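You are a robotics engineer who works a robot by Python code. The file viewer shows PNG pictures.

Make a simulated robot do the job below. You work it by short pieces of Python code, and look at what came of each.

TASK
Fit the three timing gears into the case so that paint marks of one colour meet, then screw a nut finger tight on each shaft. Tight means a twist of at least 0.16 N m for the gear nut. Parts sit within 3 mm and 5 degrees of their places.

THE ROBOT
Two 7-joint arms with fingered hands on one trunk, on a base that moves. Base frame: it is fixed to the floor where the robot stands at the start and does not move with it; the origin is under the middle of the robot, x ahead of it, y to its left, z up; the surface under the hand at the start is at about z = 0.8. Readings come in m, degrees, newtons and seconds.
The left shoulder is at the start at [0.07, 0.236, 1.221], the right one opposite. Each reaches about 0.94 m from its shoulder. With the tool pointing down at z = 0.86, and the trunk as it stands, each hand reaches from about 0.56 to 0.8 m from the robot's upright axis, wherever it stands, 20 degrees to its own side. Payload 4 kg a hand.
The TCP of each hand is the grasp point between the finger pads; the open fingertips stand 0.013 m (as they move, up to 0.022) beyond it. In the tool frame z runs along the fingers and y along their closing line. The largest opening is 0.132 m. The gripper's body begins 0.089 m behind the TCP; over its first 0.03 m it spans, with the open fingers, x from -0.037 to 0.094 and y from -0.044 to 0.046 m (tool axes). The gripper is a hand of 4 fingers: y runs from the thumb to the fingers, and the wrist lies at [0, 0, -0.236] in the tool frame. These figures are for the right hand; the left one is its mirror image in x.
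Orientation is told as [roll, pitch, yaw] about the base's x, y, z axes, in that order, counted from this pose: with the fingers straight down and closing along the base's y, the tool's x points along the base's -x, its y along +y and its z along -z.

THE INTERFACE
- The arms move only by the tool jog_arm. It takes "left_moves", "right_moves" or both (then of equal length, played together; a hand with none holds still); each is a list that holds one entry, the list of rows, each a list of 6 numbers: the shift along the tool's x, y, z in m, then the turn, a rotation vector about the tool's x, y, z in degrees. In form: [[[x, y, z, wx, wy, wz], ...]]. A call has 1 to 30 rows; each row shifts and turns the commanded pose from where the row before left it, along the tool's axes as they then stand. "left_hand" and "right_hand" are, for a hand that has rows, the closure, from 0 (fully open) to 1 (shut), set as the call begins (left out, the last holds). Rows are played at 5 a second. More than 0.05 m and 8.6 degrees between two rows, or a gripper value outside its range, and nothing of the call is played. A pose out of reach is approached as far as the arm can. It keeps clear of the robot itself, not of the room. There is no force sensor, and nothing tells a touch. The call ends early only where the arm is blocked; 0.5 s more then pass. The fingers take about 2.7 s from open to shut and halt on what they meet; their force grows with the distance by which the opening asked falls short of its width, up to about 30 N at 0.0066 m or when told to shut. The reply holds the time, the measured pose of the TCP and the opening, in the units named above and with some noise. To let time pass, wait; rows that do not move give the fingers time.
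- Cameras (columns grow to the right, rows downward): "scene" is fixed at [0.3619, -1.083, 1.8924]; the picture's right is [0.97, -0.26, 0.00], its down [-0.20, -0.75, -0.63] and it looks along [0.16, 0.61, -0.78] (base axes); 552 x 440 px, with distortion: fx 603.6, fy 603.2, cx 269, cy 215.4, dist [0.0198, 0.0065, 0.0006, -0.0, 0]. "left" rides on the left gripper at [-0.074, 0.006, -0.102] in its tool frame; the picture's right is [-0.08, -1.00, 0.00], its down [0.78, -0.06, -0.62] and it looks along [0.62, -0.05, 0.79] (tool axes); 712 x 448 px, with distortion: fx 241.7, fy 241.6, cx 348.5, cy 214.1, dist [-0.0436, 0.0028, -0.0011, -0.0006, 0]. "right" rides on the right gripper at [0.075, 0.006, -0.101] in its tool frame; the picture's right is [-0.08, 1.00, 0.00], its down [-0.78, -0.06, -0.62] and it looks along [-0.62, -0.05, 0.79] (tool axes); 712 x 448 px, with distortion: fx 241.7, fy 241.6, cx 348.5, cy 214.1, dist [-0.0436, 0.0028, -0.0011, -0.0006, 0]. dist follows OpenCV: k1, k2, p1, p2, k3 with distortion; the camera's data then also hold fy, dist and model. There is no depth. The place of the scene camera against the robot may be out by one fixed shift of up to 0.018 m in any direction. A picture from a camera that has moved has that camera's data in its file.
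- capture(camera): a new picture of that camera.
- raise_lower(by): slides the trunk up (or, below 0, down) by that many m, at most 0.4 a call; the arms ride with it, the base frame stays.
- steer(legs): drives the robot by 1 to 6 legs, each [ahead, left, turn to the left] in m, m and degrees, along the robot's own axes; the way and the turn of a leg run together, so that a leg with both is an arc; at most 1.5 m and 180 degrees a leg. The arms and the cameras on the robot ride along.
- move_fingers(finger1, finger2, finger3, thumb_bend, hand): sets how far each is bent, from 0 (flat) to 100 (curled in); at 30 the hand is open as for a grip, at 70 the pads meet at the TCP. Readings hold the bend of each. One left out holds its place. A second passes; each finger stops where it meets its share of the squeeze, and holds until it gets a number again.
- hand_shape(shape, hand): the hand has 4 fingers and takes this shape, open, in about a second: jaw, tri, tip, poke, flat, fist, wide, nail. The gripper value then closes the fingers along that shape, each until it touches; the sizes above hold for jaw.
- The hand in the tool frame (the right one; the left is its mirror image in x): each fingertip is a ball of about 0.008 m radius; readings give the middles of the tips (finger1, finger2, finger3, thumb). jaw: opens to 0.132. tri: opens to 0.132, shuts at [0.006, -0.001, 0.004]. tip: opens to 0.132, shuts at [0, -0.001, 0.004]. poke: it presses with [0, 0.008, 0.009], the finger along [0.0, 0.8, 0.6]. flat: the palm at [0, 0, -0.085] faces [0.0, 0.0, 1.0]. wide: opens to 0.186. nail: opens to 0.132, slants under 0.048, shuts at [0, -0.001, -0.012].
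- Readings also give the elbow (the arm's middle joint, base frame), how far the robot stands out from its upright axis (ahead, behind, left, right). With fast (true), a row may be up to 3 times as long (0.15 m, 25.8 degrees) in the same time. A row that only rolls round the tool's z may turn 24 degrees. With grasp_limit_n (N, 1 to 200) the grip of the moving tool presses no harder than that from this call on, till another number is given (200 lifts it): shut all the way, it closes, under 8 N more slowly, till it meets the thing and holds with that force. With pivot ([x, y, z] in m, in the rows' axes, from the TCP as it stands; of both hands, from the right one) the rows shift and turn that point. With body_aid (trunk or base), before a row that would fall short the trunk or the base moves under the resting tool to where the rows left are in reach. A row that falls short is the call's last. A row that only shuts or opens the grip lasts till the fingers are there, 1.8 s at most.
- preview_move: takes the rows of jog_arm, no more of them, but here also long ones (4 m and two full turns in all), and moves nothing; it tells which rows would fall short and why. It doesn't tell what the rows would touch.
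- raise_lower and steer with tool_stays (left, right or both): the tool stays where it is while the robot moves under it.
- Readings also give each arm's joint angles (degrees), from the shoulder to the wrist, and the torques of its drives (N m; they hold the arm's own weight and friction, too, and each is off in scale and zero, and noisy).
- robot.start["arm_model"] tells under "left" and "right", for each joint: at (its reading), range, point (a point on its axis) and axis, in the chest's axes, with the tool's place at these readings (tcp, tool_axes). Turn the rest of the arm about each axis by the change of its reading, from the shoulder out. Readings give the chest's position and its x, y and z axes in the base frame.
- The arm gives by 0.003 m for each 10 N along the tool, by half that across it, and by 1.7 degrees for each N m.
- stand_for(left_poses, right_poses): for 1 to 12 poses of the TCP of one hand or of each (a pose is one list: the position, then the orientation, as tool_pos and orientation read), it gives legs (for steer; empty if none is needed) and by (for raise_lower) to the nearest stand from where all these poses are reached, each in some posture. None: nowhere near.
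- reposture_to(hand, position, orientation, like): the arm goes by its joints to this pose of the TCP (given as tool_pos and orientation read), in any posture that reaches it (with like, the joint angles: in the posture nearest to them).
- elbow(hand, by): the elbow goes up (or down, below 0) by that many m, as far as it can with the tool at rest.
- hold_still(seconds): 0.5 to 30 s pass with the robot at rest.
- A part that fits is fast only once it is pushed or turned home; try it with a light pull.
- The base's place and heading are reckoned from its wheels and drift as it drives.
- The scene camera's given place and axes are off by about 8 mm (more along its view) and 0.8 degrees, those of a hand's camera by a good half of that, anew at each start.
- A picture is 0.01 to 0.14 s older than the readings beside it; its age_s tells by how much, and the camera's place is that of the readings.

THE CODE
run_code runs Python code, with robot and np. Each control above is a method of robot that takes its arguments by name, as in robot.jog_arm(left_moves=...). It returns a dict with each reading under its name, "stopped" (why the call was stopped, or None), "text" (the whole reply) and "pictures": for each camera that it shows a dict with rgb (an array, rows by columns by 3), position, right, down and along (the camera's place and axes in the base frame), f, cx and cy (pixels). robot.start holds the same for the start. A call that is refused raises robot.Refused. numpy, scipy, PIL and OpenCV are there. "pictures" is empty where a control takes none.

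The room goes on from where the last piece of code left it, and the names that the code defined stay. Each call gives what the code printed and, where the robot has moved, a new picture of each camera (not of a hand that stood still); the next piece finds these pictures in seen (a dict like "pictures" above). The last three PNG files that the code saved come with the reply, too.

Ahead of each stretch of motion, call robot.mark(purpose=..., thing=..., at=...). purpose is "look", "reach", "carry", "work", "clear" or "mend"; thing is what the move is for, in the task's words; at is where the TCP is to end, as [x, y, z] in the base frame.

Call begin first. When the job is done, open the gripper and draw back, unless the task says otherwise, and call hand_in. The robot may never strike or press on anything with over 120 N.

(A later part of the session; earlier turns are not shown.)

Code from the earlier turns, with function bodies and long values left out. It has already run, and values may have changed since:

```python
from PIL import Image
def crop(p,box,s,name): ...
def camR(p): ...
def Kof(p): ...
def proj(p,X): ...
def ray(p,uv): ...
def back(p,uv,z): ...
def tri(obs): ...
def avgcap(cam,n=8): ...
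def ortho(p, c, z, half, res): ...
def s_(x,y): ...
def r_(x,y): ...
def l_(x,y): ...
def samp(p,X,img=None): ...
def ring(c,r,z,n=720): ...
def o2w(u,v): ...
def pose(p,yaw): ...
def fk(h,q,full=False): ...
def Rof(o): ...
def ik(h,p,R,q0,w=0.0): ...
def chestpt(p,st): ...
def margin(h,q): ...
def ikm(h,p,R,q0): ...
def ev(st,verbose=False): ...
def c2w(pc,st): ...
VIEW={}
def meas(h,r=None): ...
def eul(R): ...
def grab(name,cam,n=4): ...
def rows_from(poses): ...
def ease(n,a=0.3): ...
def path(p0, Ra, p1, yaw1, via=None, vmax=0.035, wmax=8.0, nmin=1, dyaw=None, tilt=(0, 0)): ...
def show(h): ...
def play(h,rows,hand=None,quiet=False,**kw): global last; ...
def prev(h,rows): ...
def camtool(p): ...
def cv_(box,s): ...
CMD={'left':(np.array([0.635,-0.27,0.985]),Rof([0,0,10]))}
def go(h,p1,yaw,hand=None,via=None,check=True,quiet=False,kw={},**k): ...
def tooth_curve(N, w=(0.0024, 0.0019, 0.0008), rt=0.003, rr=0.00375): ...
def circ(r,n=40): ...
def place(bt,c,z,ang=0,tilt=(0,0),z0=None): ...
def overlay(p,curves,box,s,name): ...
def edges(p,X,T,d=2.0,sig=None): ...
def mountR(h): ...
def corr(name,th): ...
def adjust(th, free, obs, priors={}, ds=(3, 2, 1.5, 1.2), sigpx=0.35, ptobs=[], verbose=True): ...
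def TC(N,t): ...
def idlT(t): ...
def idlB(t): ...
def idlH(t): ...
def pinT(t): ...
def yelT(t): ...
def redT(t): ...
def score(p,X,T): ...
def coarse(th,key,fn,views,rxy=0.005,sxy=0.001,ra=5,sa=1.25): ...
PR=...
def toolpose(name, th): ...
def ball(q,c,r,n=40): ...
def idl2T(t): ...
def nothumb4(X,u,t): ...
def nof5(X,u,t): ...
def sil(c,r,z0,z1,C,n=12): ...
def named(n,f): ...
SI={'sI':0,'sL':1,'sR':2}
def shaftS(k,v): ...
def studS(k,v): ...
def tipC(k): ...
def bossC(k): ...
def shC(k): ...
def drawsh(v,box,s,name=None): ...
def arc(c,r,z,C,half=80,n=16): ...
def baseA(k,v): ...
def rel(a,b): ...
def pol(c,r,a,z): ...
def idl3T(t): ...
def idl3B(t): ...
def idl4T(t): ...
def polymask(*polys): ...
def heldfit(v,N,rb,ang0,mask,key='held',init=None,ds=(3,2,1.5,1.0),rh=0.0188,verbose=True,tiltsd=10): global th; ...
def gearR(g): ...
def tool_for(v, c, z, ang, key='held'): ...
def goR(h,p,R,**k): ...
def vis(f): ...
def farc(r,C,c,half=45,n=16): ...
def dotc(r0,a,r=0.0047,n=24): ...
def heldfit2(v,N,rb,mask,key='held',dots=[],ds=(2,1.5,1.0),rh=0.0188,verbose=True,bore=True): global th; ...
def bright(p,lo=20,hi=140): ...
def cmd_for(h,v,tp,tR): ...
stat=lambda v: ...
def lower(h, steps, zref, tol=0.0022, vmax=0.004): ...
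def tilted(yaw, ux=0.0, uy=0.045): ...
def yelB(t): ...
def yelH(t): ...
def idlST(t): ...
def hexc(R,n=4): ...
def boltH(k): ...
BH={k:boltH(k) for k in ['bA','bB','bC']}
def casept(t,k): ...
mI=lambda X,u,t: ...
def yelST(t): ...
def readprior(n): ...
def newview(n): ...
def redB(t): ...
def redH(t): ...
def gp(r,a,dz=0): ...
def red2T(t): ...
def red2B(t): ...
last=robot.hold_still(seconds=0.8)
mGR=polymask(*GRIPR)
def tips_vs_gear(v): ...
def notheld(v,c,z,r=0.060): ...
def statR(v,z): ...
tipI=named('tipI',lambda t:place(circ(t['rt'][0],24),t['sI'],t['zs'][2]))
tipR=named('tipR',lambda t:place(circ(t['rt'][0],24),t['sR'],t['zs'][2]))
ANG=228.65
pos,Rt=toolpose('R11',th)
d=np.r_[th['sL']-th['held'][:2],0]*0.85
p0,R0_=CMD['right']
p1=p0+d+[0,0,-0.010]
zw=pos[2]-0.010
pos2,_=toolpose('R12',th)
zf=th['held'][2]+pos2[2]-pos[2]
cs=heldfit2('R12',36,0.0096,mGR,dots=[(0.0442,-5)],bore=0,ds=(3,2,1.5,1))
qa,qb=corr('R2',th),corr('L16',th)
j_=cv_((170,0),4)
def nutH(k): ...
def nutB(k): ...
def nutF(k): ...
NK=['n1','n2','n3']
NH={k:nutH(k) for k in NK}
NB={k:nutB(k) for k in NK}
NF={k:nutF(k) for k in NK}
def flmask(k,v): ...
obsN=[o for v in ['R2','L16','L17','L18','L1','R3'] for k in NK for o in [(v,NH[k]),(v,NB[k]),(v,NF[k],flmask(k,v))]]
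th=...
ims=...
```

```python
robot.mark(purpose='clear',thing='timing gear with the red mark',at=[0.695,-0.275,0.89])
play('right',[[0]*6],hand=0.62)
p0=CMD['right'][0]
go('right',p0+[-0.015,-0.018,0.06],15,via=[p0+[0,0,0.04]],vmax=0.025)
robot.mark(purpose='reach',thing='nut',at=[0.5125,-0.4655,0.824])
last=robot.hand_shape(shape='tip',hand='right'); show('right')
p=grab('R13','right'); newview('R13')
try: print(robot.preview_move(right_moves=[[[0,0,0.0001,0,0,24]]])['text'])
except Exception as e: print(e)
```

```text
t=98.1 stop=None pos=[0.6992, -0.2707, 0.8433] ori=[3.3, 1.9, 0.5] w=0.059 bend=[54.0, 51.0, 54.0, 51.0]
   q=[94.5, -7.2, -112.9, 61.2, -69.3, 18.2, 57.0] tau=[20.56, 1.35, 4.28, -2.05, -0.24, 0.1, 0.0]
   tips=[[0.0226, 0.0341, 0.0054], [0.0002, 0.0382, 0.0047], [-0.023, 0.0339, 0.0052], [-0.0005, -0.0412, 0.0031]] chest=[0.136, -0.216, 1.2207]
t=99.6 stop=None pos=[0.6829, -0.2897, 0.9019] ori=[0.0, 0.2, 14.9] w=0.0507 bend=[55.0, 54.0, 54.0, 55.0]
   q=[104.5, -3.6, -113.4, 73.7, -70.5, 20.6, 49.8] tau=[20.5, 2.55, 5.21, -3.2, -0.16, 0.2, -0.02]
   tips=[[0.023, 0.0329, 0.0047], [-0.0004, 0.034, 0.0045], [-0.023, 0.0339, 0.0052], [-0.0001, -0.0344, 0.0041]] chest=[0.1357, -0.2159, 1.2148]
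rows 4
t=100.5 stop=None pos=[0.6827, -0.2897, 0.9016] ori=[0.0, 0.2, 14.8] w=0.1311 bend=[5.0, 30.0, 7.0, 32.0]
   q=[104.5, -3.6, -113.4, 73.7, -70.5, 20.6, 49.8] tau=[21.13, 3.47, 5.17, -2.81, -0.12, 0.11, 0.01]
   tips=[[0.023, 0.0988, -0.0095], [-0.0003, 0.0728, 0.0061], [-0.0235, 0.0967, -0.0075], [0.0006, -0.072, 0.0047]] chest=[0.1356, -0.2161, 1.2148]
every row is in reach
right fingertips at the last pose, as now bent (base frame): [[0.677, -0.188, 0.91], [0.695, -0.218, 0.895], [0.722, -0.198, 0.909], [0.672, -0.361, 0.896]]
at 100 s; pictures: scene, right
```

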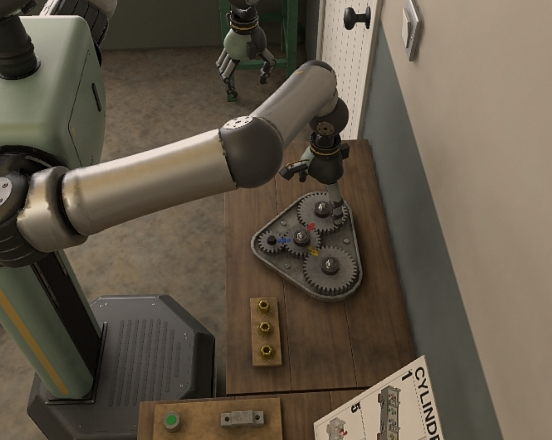

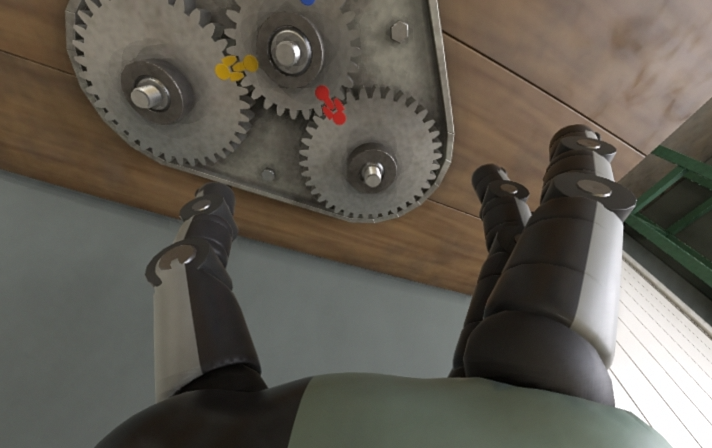

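```python
th['redS']=np.r_[th['sL'],228.5]
def redST(t): g=t['redS']; return place(TC(36,t),g[:2],t['zp'][0],g[2])
tipL=named('tipL',lambda t:place(circ(t['rt'][0],24),t['sL'],t['zs'][2]))
PR['redS']=(np.r_[th['sL'],228.5],np.array([.0005,.0005,1]))
ob13=[('R13',f) for f in (idlST,yelST,redST,tipI,tipR,tipL,BH['bA'],BH['bC'])]
th=adjust(th,['v_R13'],ob13,PR,ds=(3,2,1.5),verbose=False)
old={k:th[k].copy() for k in SI}
for k in SI: PR[k]=(old[k],0.0002)
PR['zs']=(th['zs'].copy(),np.array([1e-4,1e-4,1e-3]))
th=adjust(th,['v_R13','redS','sI','sL','sR','zs','rt'],ob13+[(v,f) for v in ('R10','R11','R12') for f in (tipI,tipR)]+[('R12',tipL)],PR,ds=(1.5,1.0))
overlay(bright(corr('R13',th),20,200),[redST(th)[0],tipI(th)[0],tipR(th)[0],tipL(th)[0]],(110,10,460,230),4.5,'a.png')
YW=113.1
tc=np.r_[th['n1'][:2],0.855]; p0=CMD['right'][0]
go('right',tc,YW,hand=0.72,via=[tc+[0.02,0.02,0.06]],wmax=8.4)
p=grab('R14','right'); newview('R14')
```

```text
R13:idlST:178/0.19 R13:yelST:296/0.14 R13:redST:351/0.13 R13:tipI:20/0.38 R13:tipR:21/0.29 R13:tipL:22/0.23 R13:bA:23/0.35 R13:bC:24/0.20 R10:tipI:20/0.22 R10:tipR:20/0.33 R11:tipI:20/0.25 R11:tipR:18/0.45 R12:tipI:16/0.34 R12:tipR:10/0.52 R12:tipL:22/0.34
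v_R13 [ 0.0006 -0.0005 -0.0002 -0.058  -0.0334  0.0189] +- [0.0002 0.0001 0.0001 0.0356 0.0464 0.0211]
redS [  0.6994  -0.2672 228.4951] +- [0.0001 0.0001 0.0451]
sI [ 0.632  -0.3318] +- [0.0001 0.0001]
sL [ 0.6994 -0.2672] +- [0.0001 0.0001]
sR [ 0.6685 -0.4173] +- [0.0001 0.0001]
zs [0.8129 0.8408 0.8519] +- [0.0001 0.0001 0.0001]
rt [0.0054] +- [0.]
t=104.7 stop=None pos=[0.5123, -0.4644, 0.8551] ori=[0.1, -0.2, 113.0] w=0.0366 bend=[1.0, 59.0, 0.0, 59.0]
   q=[112.9, 30.1, -128.5, 122.2, -57.6, 3.4, -39.8] tau=[16.94, -1.05, 5.02, -1.35, -0.13, 0.2, -0.01]
   tips=[[0.022, 0.1031, -0.0132], [-0.0004, 0.0255, 0.005], [-0.0235, 0.1034, -0.0118], [0.0, -0.0265, 0.0029]] chest=[0.1344, -0.2171, 1.2144]
rows 16
at 105 s; pictures: scene, right, a.png
```

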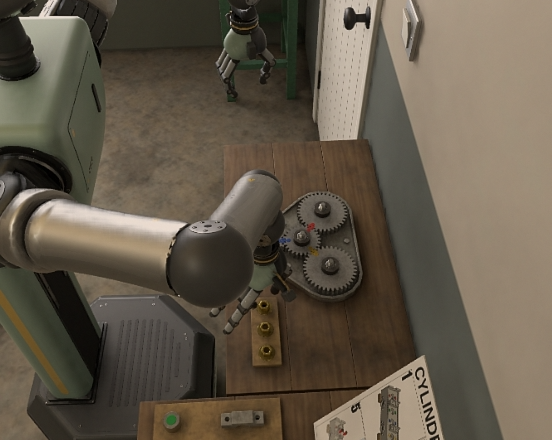

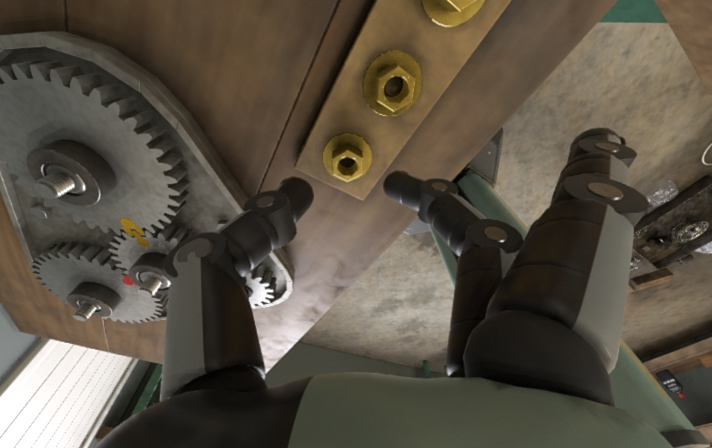

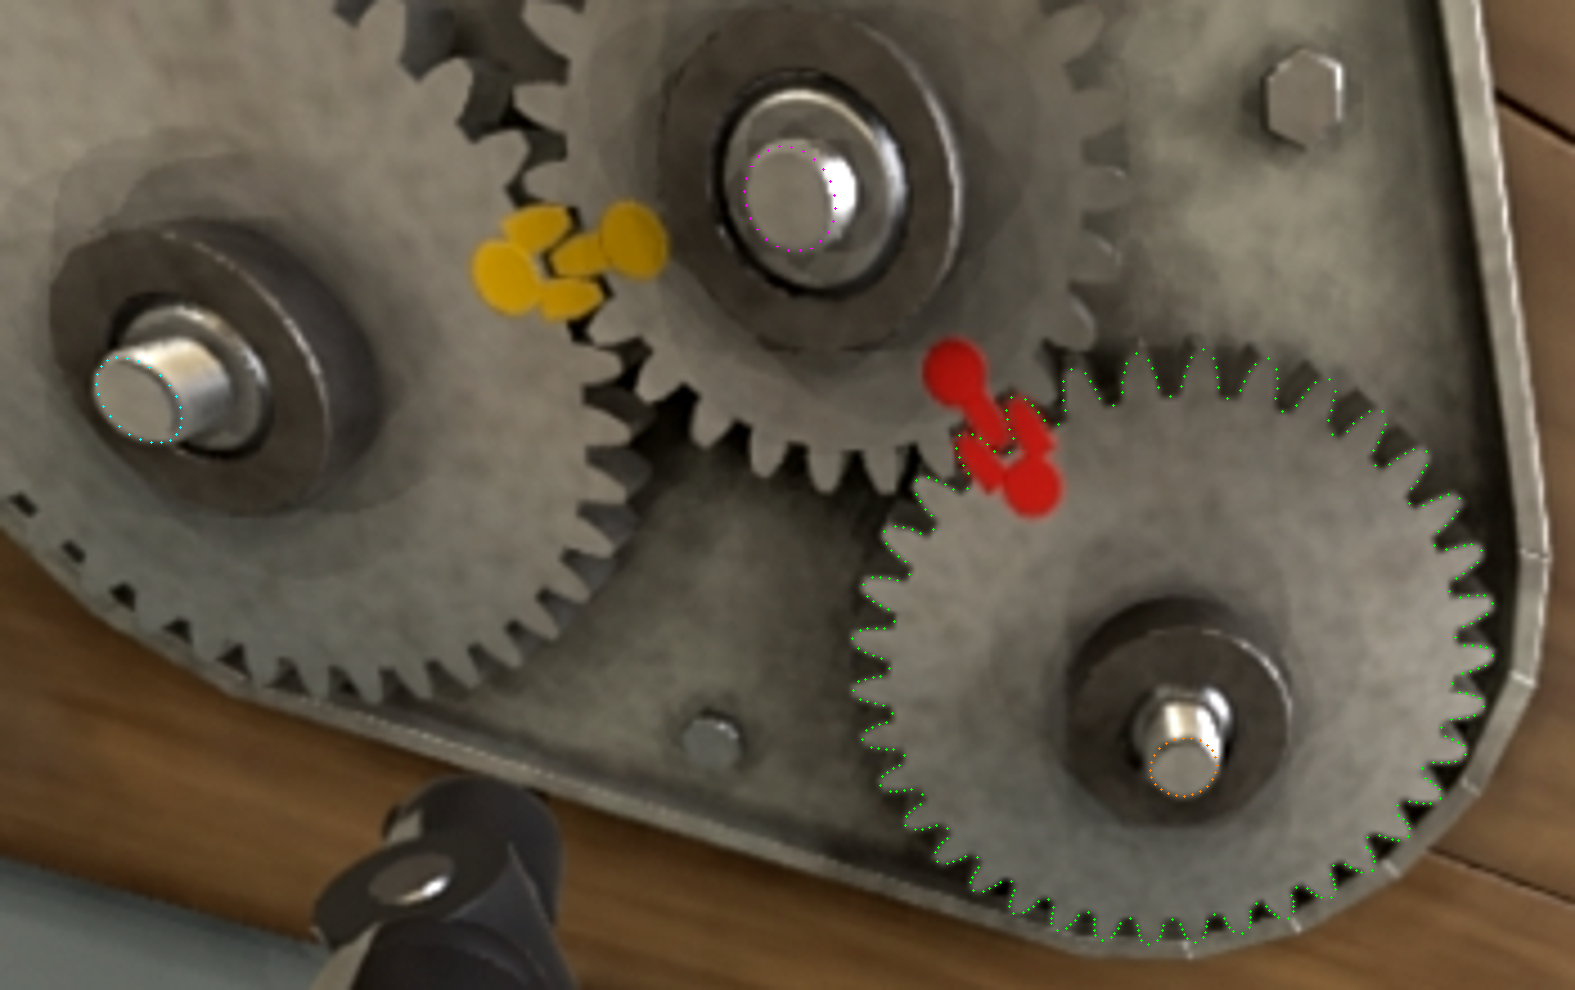

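```python
mT=polymask([(160,250),(250,192),(285,172),(315,180),(315,215),(255,275),(270,400),(160,400)])
ob14=[o for k in ['n1','n2'] for o in [('R14',NH[k]),('R14',NB[k]),('R14',NF[k],flmask(k,'R14'))]]+[('R14',yelST,mT),('R14',tipR),('R14',redST,mT)]
th=adjust(th,['v_R14'],ob14,PR,ds=(3,2,1.5),verbose=False)
th=adjust(th,['v_R14','n1','n2','nut'],ob14+obsN,PR,ds=(1.5,1),verbose=False)
for k in ['v_R14','n1','n2','nut']: print(k,th[k].round(4))
q=corr('R14',th); pos,Rt=toolpose('R14',th); print(pos,eul(Rt))
overlay(q,[np.vstack([f[k](th)[0] for k in NK]) for f in (NH,NB,NF)]+[ball(q,pos+Rt@np.array(t),r_)[0] for t,r_ in zip(q['rd']['right_fingertips'],[.008,.008,.008,.009])],(250,40,470,240),6,'a.png')
```

```text
v_R14 [-0.0008  0.0004 -0.0007 -0.0551 -0.0404 -0.0095]
n1 [ 0.5125 -0.4655 -8.8151]
n2 [  0.5024  -0.5146 -12.0414]
nut [0.0108 0.0061 0.0162 0.8227 0.8111]
[ 0.51276925 -0.46563634  0.85453718] [  0.18729649  -0.08121801 112.95433425]
at 105 s; pictures: a.png
```

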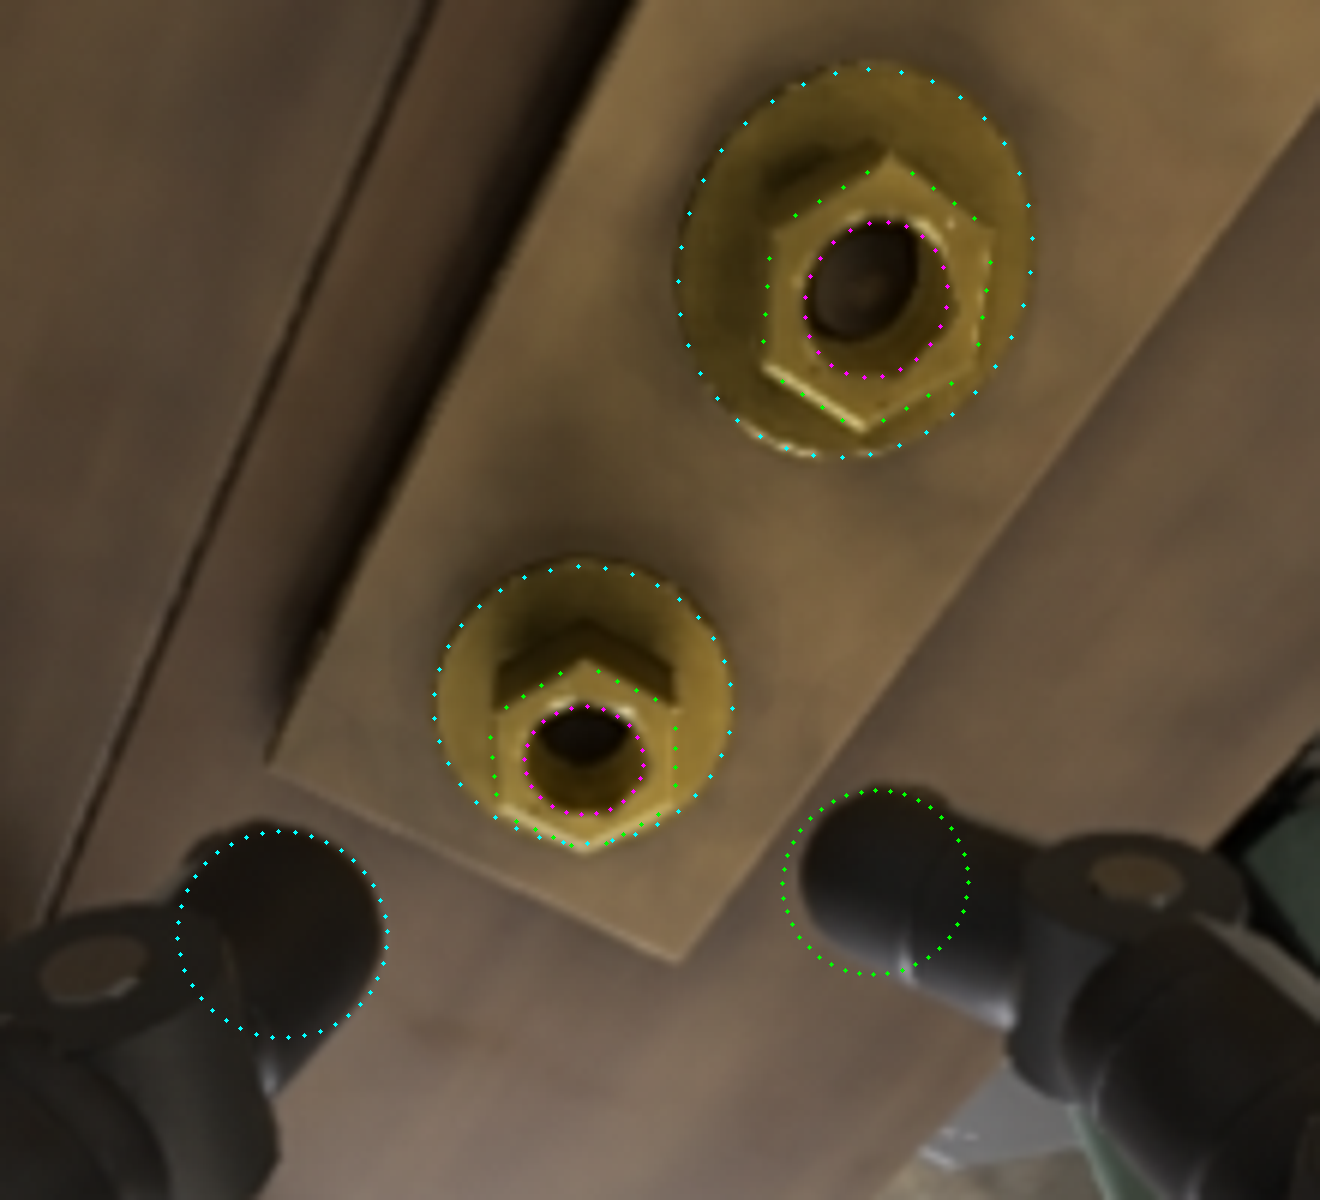

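```python
Rn=Rof([0,0,110.5]); tp=np.r_[th['n1'][:2],0.8240]+Rn@[0,0.0005,0]
cp,cR=cmd_for('right','R14',tp,Rn)
goR('right',cp,cR,vmax=0.01,nmin=5)
p=grab('R15','right'); newview('R15')
th=adjust(th,['v_R15'],[('R15',NH['n1']),('R15',NB['n1']),('R15',NH['n2']),('R15',NB['n2']),('R15',NF['n2'],flmask('n2','R15')),('R15',yelST,mT)],PR,ds=(3,2,1.5,1))
pos,Rt=toolpose('R15',th); ft=Rt.T@(np.r_[th['n1'][:2],th['nut'][3]]-pos); print(pos,ft)
overlay(corr('R15',th),[np.vstack([f[k](th)[0] for k in NK]) for f in (NH,NB,NF)],(270,130,430,260),7,'a.png')
if np.abs(ft[:2]).max()<0.002:
    play('right',[[0]*6],hand=1.0,grasp_limit_n=8)
    p=grab('R16','right'); newview('R16'); crop(p,(270,130,430,260),7,'b.png')
```

```text
t=106.1 stop=None pos=[0.5115, -0.4648, 0.825] ori=[-0.3, 0.4, 110.6] w=0.0366 bend=[1.0, 59.0, 0.0, 59.0]
   q=[106.4, 30.5, -126.8, 120.4, -58.8, -1.9, -39.0] tau=[16.96, 0.08, 4.39, -0.73, -0.08, -0.06, -0.04]
   tips=[[0.022, 0.1031, -0.0132], [-0.0004, 0.0255, 0.005], [-0.0235, 0.1034, -0.0118], [0.0, -0.0265, 0.0029]] chest=[0.1363, -0.2163, 1.2164]
rows 5
R15:n1H:23/0.32 R15:n1B:21/0.34 R15:n2H:18/0.13 R15:n2B:19/0.35 R15:n2F:24/0.37 R15:yelST:218/0.13
v_R15 [ 0.0009 -0.0007 -0.0005 -0.0865 -0.0063 -0.1074] +- [0.0001 0.0001 0.0001 0.0369 0.0446 0.0231]
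[ 0.51155486 -0.4646758   0.82429757] [ 0.00109765 -0.0005765   0.00162064]
t=108.0 stop=None pos=[0.5115, -0.4651, 0.8248] ori=[-0.3, 0.4, 110.6] w=0.0165 bend=[12.0, 66.0, 12.0, 64.0]
   q=[106.4, 30.5, -126.8, 120.4, -58.8, -1.8, -39.0] tau=[17.52, -0.56, 4.99, -0.55, -0.14, 0.13, 0.03]
   tips=[[0.0233, 0.0921, -0.0037], [0.0001, 0.0146, 0.0049], [-0.0235, 0.092, -0.003], [-0.0006, -0.018, 0.003]] chest=[0.1363, -0.2164, 1.2164]
at 108 s; pictures: scene, right, a.png, b.png
```

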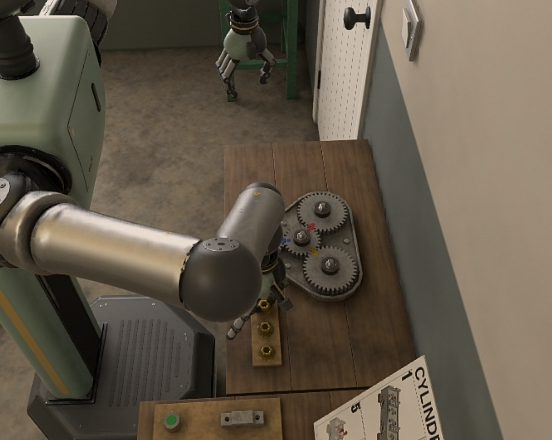

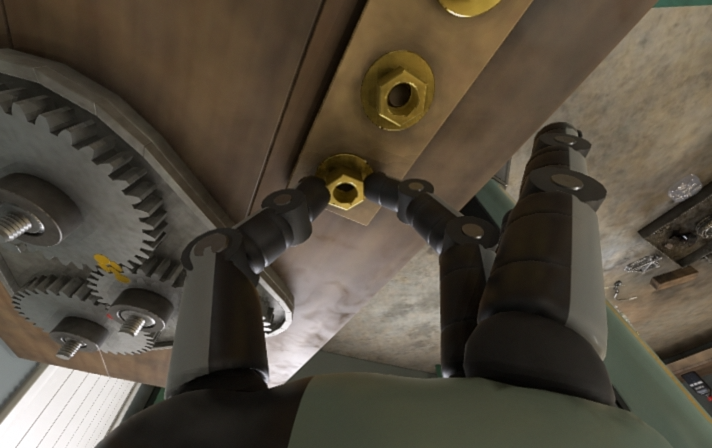

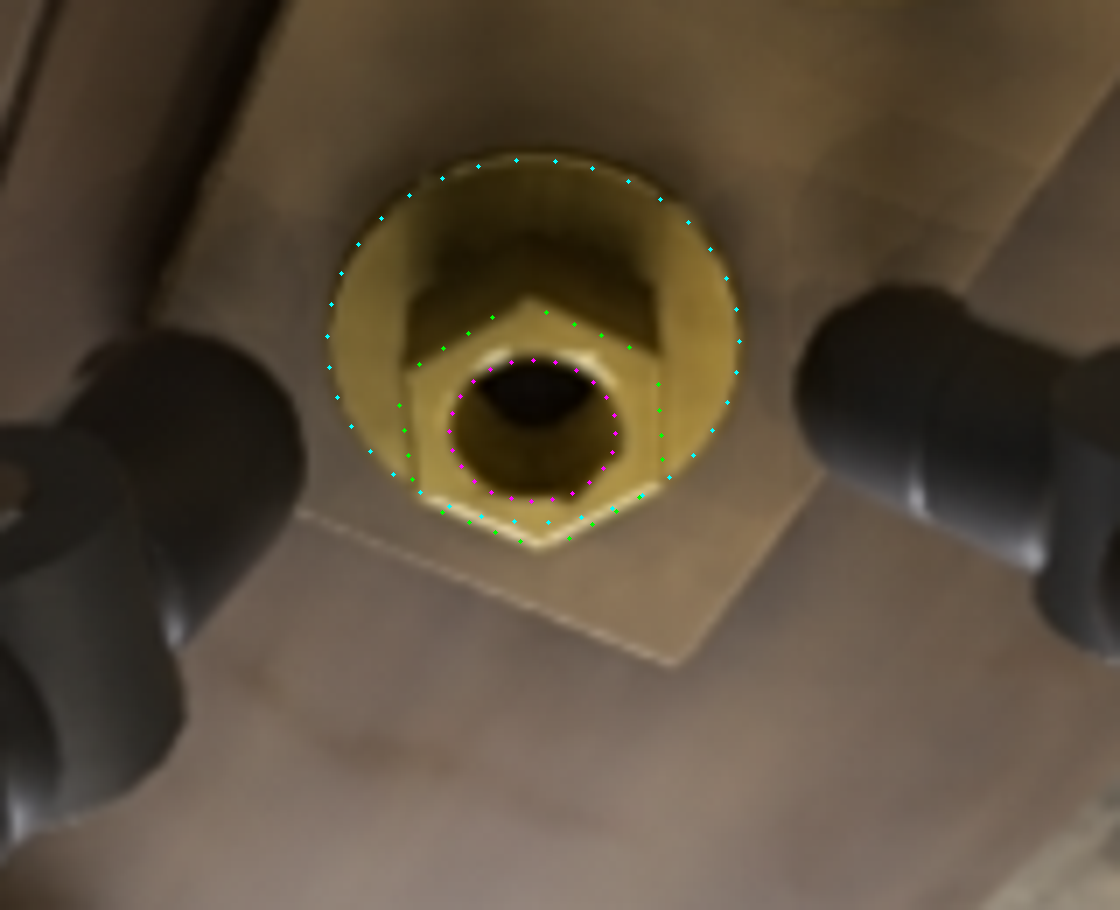

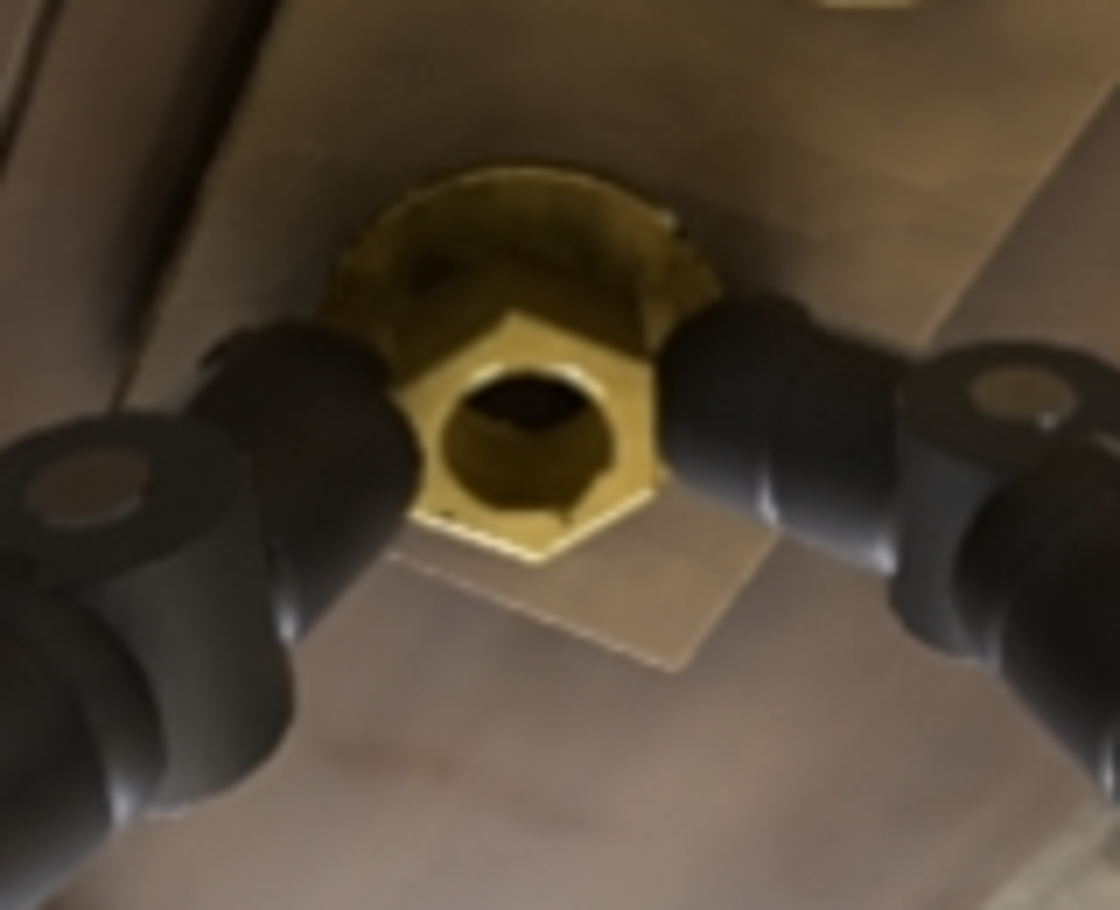

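```python
robot.mark(purpose='carry',thing='nut',at=[0.699,-0.267,0.866])
goR('right',CMD['right'][0]+[0,0,0.024],CMD['right'][1],vmax=0.008)
p=grab('R17','right'); newview('R17')
th=adjust(th,['v_R17'],[('R17',NH['n2']),('R17',NB['n2']),('R17',NF['n2'],flmask('n2','R17')),('R17',yelST,mT),('R17',tipR)],PR,ds=(3,2,1.5,1))
PINCH=[[(160,250),(250,192),(296,174),(318,173),(328,183),(333,197),(318,222),(255,275),(160,400)],[(361,180),(372,169),(392,170),(440,185),(500,240),(440,260),(385,210),(361,199)]]
mP=polymask(*PINCH)
def nutfit(v,init=None,mask=None,key='held',ds=(3,2,1.5,1),verbose=True,tiltsd=10,search=True,xysd=0.01):
    global th
    mask=mask or mP; pos,Rt=toolpose(v,th); C=VIEW[v]['position']; n=th['nut']
    th[key]=np.r_[pos+Rt@[0,0,0.002],eul(Rt)[2],0,0] if init is None else np.array(init,float)
    def mk(nm,bt,dz,rot): return named(nm,lambda t:place(bt,t[key][:2],t[key][2]+dz,t[key][3] if rot else 0,t[key][4:],t[key][2]))
    ph=np.arctan2(C[1]-th[key][1],C[0]-th[key][0]); e=np.exp(1j*(ph+np.radians(np.linspace(-75,75,30))))
    fs=[mk('H',hexc(n[0],6),0,1),mk('B',circ(n[1],30),0,0),mk('F',(n[2]*e,1j*e),n[4]-n[3],0)]
    if search:
        q=corr(v,th); best=(-1,None); g0=th[key].copy(); t=dict(th); dv=(g0[:3]-q['position']); dv/=np.linalg.norm(dv); a=np.cross(dv,[0,0,1.]); a/=np.linalg.norm(a); b=np.cross(dv,a)
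        score(VIEW[v],*fs[0](th)); q=corr(v,th)
        for i in np.arange(-.003,.0031,.0005):
          for j in np.arange(-.003,.0031,.0005):
            t[key]=g0.copy(); t[key][:3]+=i*a+j*b; sB=score(q,*fs[1](t))
            for da in (range(-30,30,5) if search==1 else [0]):
                t[key][3]=g0[3]+da; s=score(q,*fs[0](t))+sB
                if s>best[0]: best=(s,t[key].copy())
        pri=g0.copy(); pri[3]=best[1][3]; th[key]=best[1]; ds=(1.5,1.2,1)
    else: pri=th[key].copy()
    th=adjust(th,[key],[(v,f,mask) for f in fs],{key:(pri,np.array([xysd,xysd,.01,10,tiltsd,tiltsd]))},ds=ds,verbose=verbose)
    g=th[key]; nn=gearR(g)[:,2]
    if verbose: print('top in tool',(Rt.T@(g[:3]-pos)).round(4),'up in tool',(Rt.T@nn).round(4),'tilt deg',np.degrees(np.arccos(nn[2])).round(2),'ang-yaw',round((g[3]-eul(Rt)[2]+30)%60-30,2))
    return [f(th)[0] for f in fs]
cs=nutfit('R17'); overlay(corr('R17',th),cs,(270,130,430,260),7,'a.png')
```

```text
t=109.4 stop=None pos=[0.5119, -0.4662, 0.848] ori=[-0.3, 0.4, 110.6] w=0.0165 bend=[24.0, 67.0, 26.0, 64.0]
   q=[109.2, 31.6, -125.2, 122.1, -60.7, 0.8, -38.1] tau=[17.21, -1.0, 5.14, -0.54, -0.21, -0.04, 0.09]
   tips=[[0.0231, 0.0814, 0.0032], [0.0001, 0.0143, 0.0053], [-0.0235, 0.0781, 0.0043], [-0.0006, -0.018, 0.003]] chest=[0.1364, -0.2165, 1.2164]
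rows 4
R17:n2H:24/0.15 R17:n2B:21/0.33 R17:n2F:31/0.37 R17:yelST:274/0.12 R17:tipR:11/0.47
v_R17 [-0.0002  0.0006 -0.0007 -0.0055 -0.0544 -0.1043] +- [0.0001 0.0001 0.0001 0.0369 0.0441 0.0217]
R17:H:24/0.06 R17:B:28/0.36 R17:F:17/0.16
held [  0.5125  -0.4653   0.8459 109.7917   3.5466  -3.1876] +- [0.0001 0.0003 0.0005 1.669  0.7614 1.354 ]
top in tool [ 0.0001 -0.0007  0.0022] up in tool [ 0.0448  0.0703 -0.9965] tilt deg 4.77 ang-yaw -0.82
at 109 s; pictures: scene, right, a.png
```

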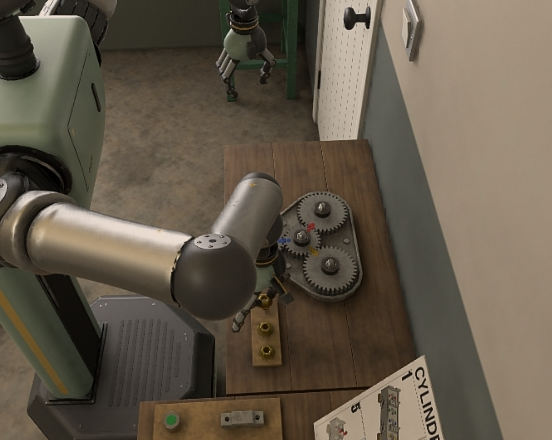

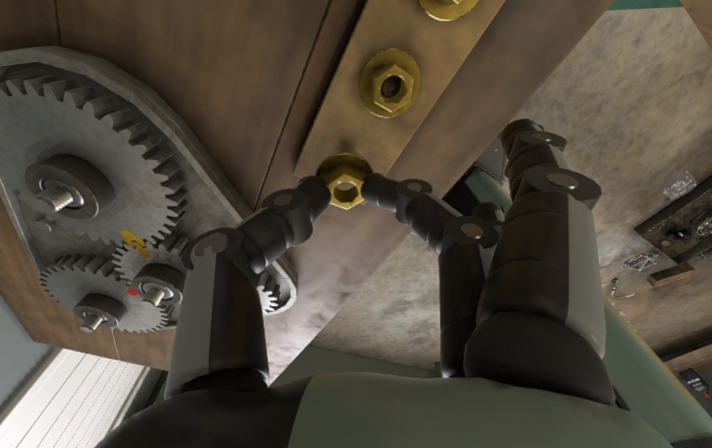

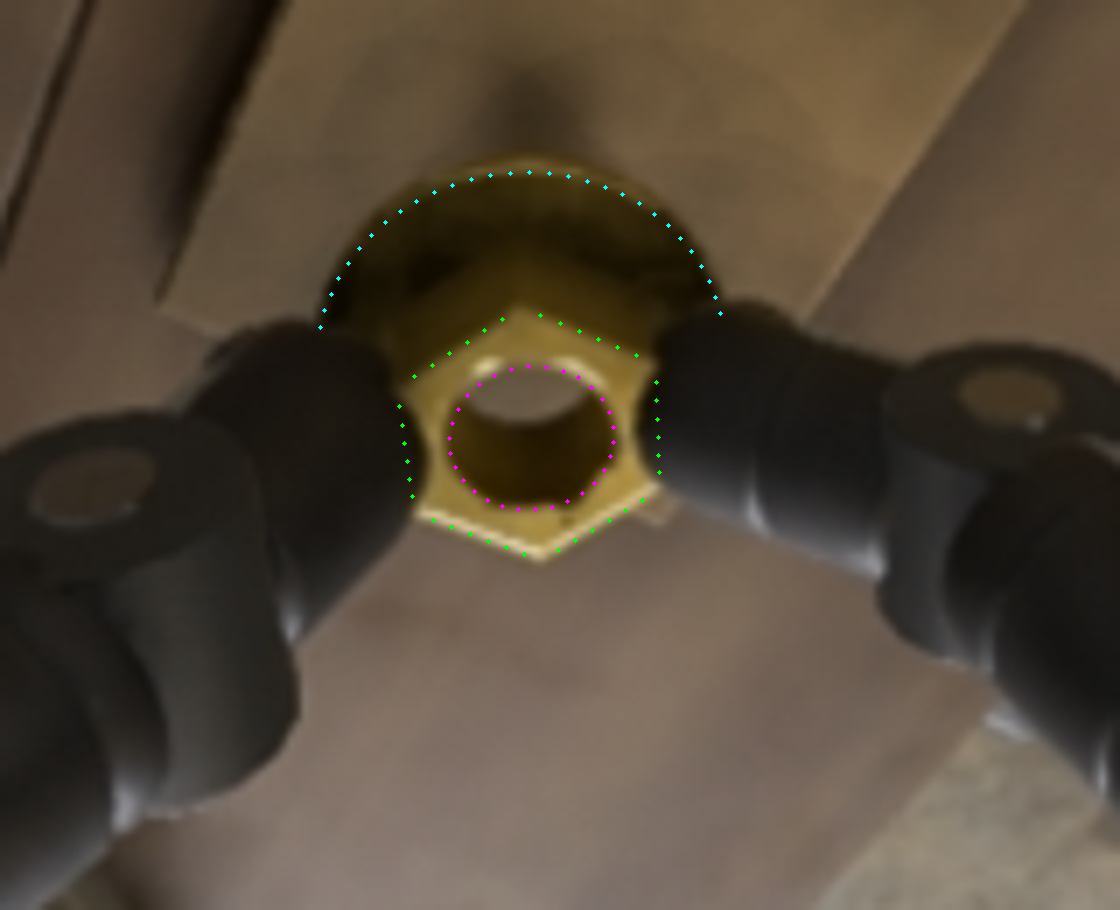

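```python
th['held'][4:]*=0.8
A0=th['held'][3]+(220-110.6)
tp,tR=tool_for('R17',th['sL'],0.852+0.0147+0.007,A0); cp,cR=cmd_for('right','R17',tp,tR); print(cp,eul(cR))
p0=CMD['right'][0]
goR('right',cp,cR,via=[p0+[0,0,0.05],cp+[-0.02,-0.02,0.03]],wmax=8.4)
p=grab('R18','right'); newview('R18')
overlay(corr('R18',th),[idlST(th)[0],redST(th)[0],yelST(th)[0],np.vstack([tipL(th)[0],tipI(th)[0],tipR(th)[0]])],(200,50,520,330),4,'a.png')
```

```text
[ 0.69972534 -0.26781777  0.87626269] [   3.20080055    1.83647849 -139.89786925]
t=113.9 stop=None pos=[0.6993, -0.2684, 0.8738] ori=[3.0, 2.0, -140.0] w=0.0166 bend=[27.0, 67.0, 26.0, 64.0]
   q=[110.5, -11.6, -128.6, 74.6, -52.8, 26.3, -143.9] tau=[21.03, 5.35, 4.32, -4.0, -0.17, -0.21, 0.01]
   tips=[[0.0232, 0.0779, 0.0041], [0.0001, 0.0143, 0.0053], [-0.0235, 0.0781, 0.0043], [-0.0006, -0.018, 0.003]] chest=[0.1363, -0.2146, 1.2128]
rows 17
at 114 s; pictures: scene, right, a.png
```

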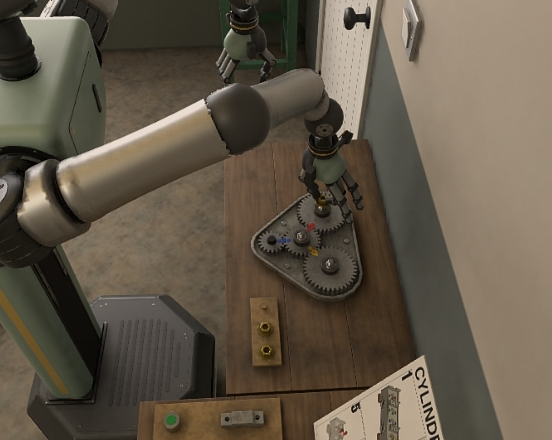

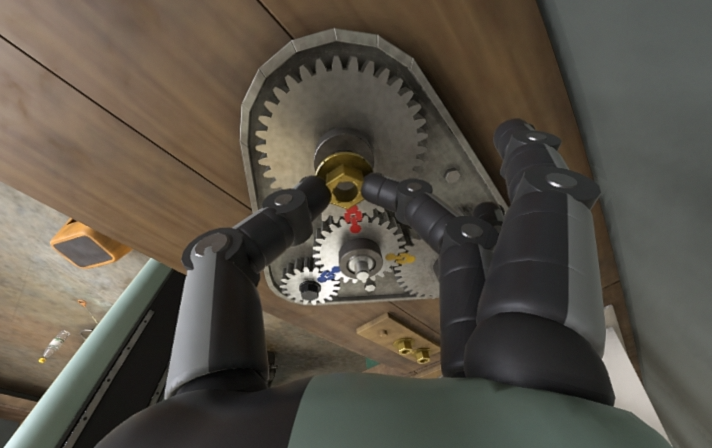

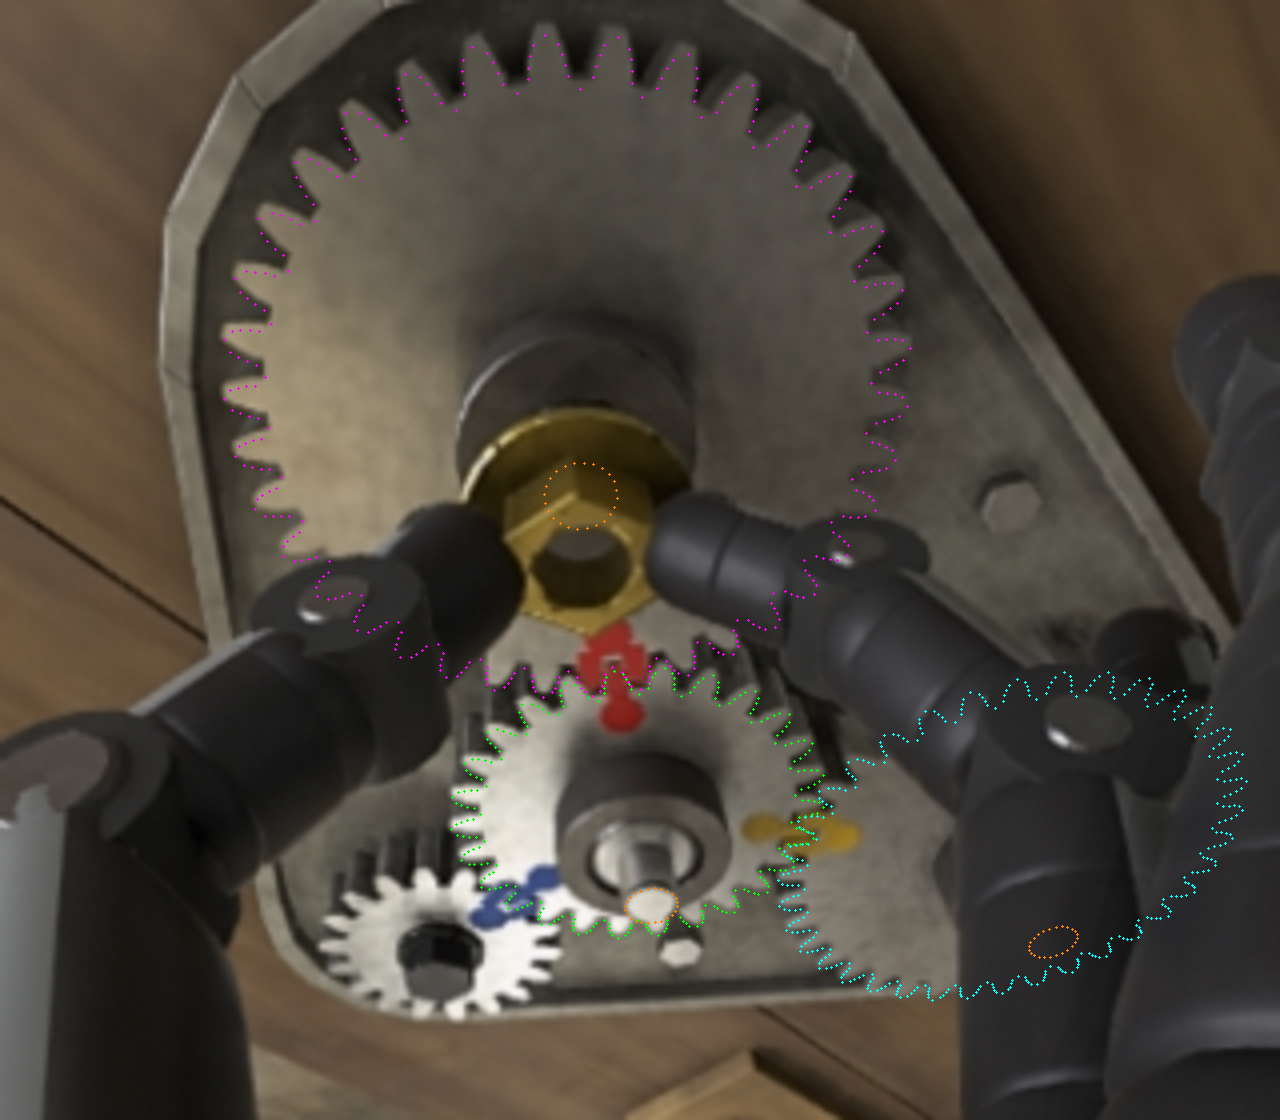

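```python
HANDT=[[(160,250),(250,190),(296,172),(320,170),(318,150),(372,150),(372,168),(392,170),(440,183),(500,215),(500,110),(640,110),(712,448),(430,448),(430,250),(385,212),(352,212),(325,212),(315,235),(262,275),(268,448),(160,448)]]
mH=polymask(*HANDT)
def statA(v,m=None):
    m=m or mH; return [(v,f,m) for f in (idlST,yelST,redST,pinT,tipI,tipR,BH['bA'],BH['bB'],BH['bC'])]
th=adjust(th,['v_R18'],[('R18',redST,mH),('R18',idlST,mH),('R18',pinT,mH),('R18',tipI),('R18',BH['bC']),('R18',BH['bB'])],PR,ds=(3,2,1.5,1))
pos,Rt=toolpose('R18',th); print(pos,eul(Rt),CMD['right'][0])
cs=nutfit('R18'); print(th['sL']); overlay(corr('R18',th),cs+[redST(th)[0]],(270,130,430,260),7,'a.png')
```

```text
R18:redST:257/0.11 R18:idlST:256/0.13 R18:pinT:180/0.13 R18:tipI:21/0.68 R18:bC:24/0.16 R18:bB:24/0.13
v_R18 [-0.0006 -0.0014 -0.0005 -0.0217 -0.0143  0.0371] +- [0.0001 0.0001 0.0001 0.0464 0.0384 0.0187]
[ 0.69808657 -0.26829333  0.875239  ] [   3.05428909    1.89330137 -139.92133515] [ 0.69972534 -0.26781777  0.87626269]
R18:H:20/0.41 R18:B:27/0.32 R18:F:25/0.17
held [   0.6979   -0.2676    0.8726 -148.0323   -3.0542    0.1675] +- [0.0002 0.0002 0.0005 2.4597 0.9816 1.1731]
top in tool [ 0.0003 -0.0008  0.0026] up in tool [ 0.0695  0.0143 -0.9975] tilt deg 3.06 ang-yaw -8.11
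[ 0.69941982 -0.26724636]
at 114 s; pictures: a.png
```

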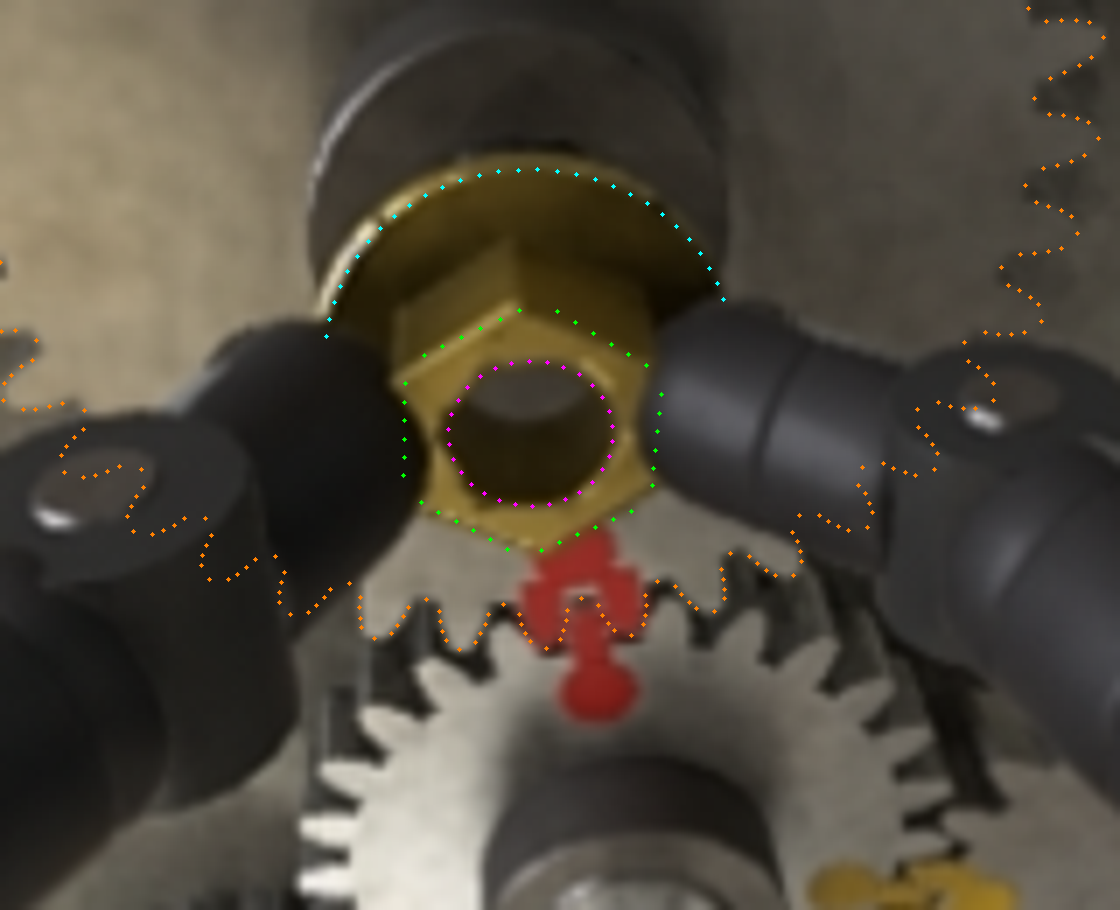

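```python
def nutfit2(v,init,mask=None,key='held',ds=(1.5,1.2,1),verbose=True,sd=(0.01,0.01,10,10),bottom=True,flange=True):
    global th
    mask=mask or mP; pos,Rt=toolpose(v,th); C=VIEW[v]['position']; n=th['nut']; th[key]=np.array(init,float)
    def mk(nm,bt,dz,rot): return named(nm,lambda t:place(bt,t[key][:2],t[key][2]+dz,t[key][3] if rot else 0,t[key][4:],t[key][2]))
    ph=np.arctan2(C[1]-th[key][1],C[0]-th[key][0]); e=lambda h,m:np.exp(1j*(ph+np.radians(np.linspace(-h,h,m))))
    fs=[mk('H',hexc(0.0110,6),0,1),mk('B',circ(n[1],30),0,0)]
    if flange: fs+=[mk('F',(n[2]*e(75,24),1j*e(75,24)),n[4]-n[3],0),mk('G',(0.016*e(45,14),1j*e(45,14)),-0.0146,0)]
    if bottom: fs+=[mk('U',(-0.0061*e(45,12),1j*e(45,12)),-0.0140,0)]
    th=adjust(th,[key],[(v,f,mask) for f in fs],{key:(th[key].copy(),np.array([sd[0],sd[0],sd[1],sd[2],sd[3],sd[3]]))},ds=ds,verbose=verbose)
    g=th[key]; nn=gearR(g)[:,2]
    if verbose: print('top in tool',(Rt.T@(g[:3]-pos)).round(4),'up in tool',(Rt.T@nn).round(4),'tilt deg',np.degrees(np.arccos(nn[2])).round(2),'ang-yaw',round((g[3]-eul(Rt)[2]+30)%60-30,2))
    return [f(th)[0] for f in fs]
def init_in_tool(v,top,up,dang):
    pos,Rt=toolpose(v,th); n=Rt@np.array([up[0],up[1],-1.]); n/=np.linalg.norm(n)
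    return np.r_[pos+Rt@np.array(top),eul(Rt)[2]+dang,np.degrees(-n[1]),np.degrees(n[0])]
ims=[]
for v in ['R17','R18']:
    cs=nutfit2(v,init_in_tool(v,[0.0001,-0.0007,0.0023],(0.045,0.05),-0.8)); ims.append(overlay(bright(corr(v,th),0,150),cs,(305,140,390,220),10,None))
Image.fromarray(np.hstack(ims)).save('a.png')
```

```text
R17:H:18/0.12 R17:B:27/0.21 R17:F:14/0.17 R17:G:11/0.29 R17:U:12/0.09
held [  0.5127  -0.4652   0.8456 110.9272   3.8226  -0.4795] +- [0.0001 0.0003 0.0005 1.9073 0.5047 0.8768]
top in tool [ 0.0001 -0.001   0.0025] up in tool [ 0.066   0.0278 -0.9974] tilt deg 3.85 ang-yaw 0.32
R18:H:17/0.09 R18:B:27/0.25 R18:F:21/0.66 R18:G:12/0.43 R18:U:12/0.05
held [   0.6986   -0.267     0.874  -140.7175   -2.3455    1.6549] +- [0.0002 0.0002 0.0005 2.0457 0.6158 0.6512]
top in tool [ 0.0012 -0.0007  0.0013] up in tool [ 0.0814  0.0404 -0.9959] tilt deg 2.87 ang-yaw -0.8
at 114 s; pictures: a.png
```

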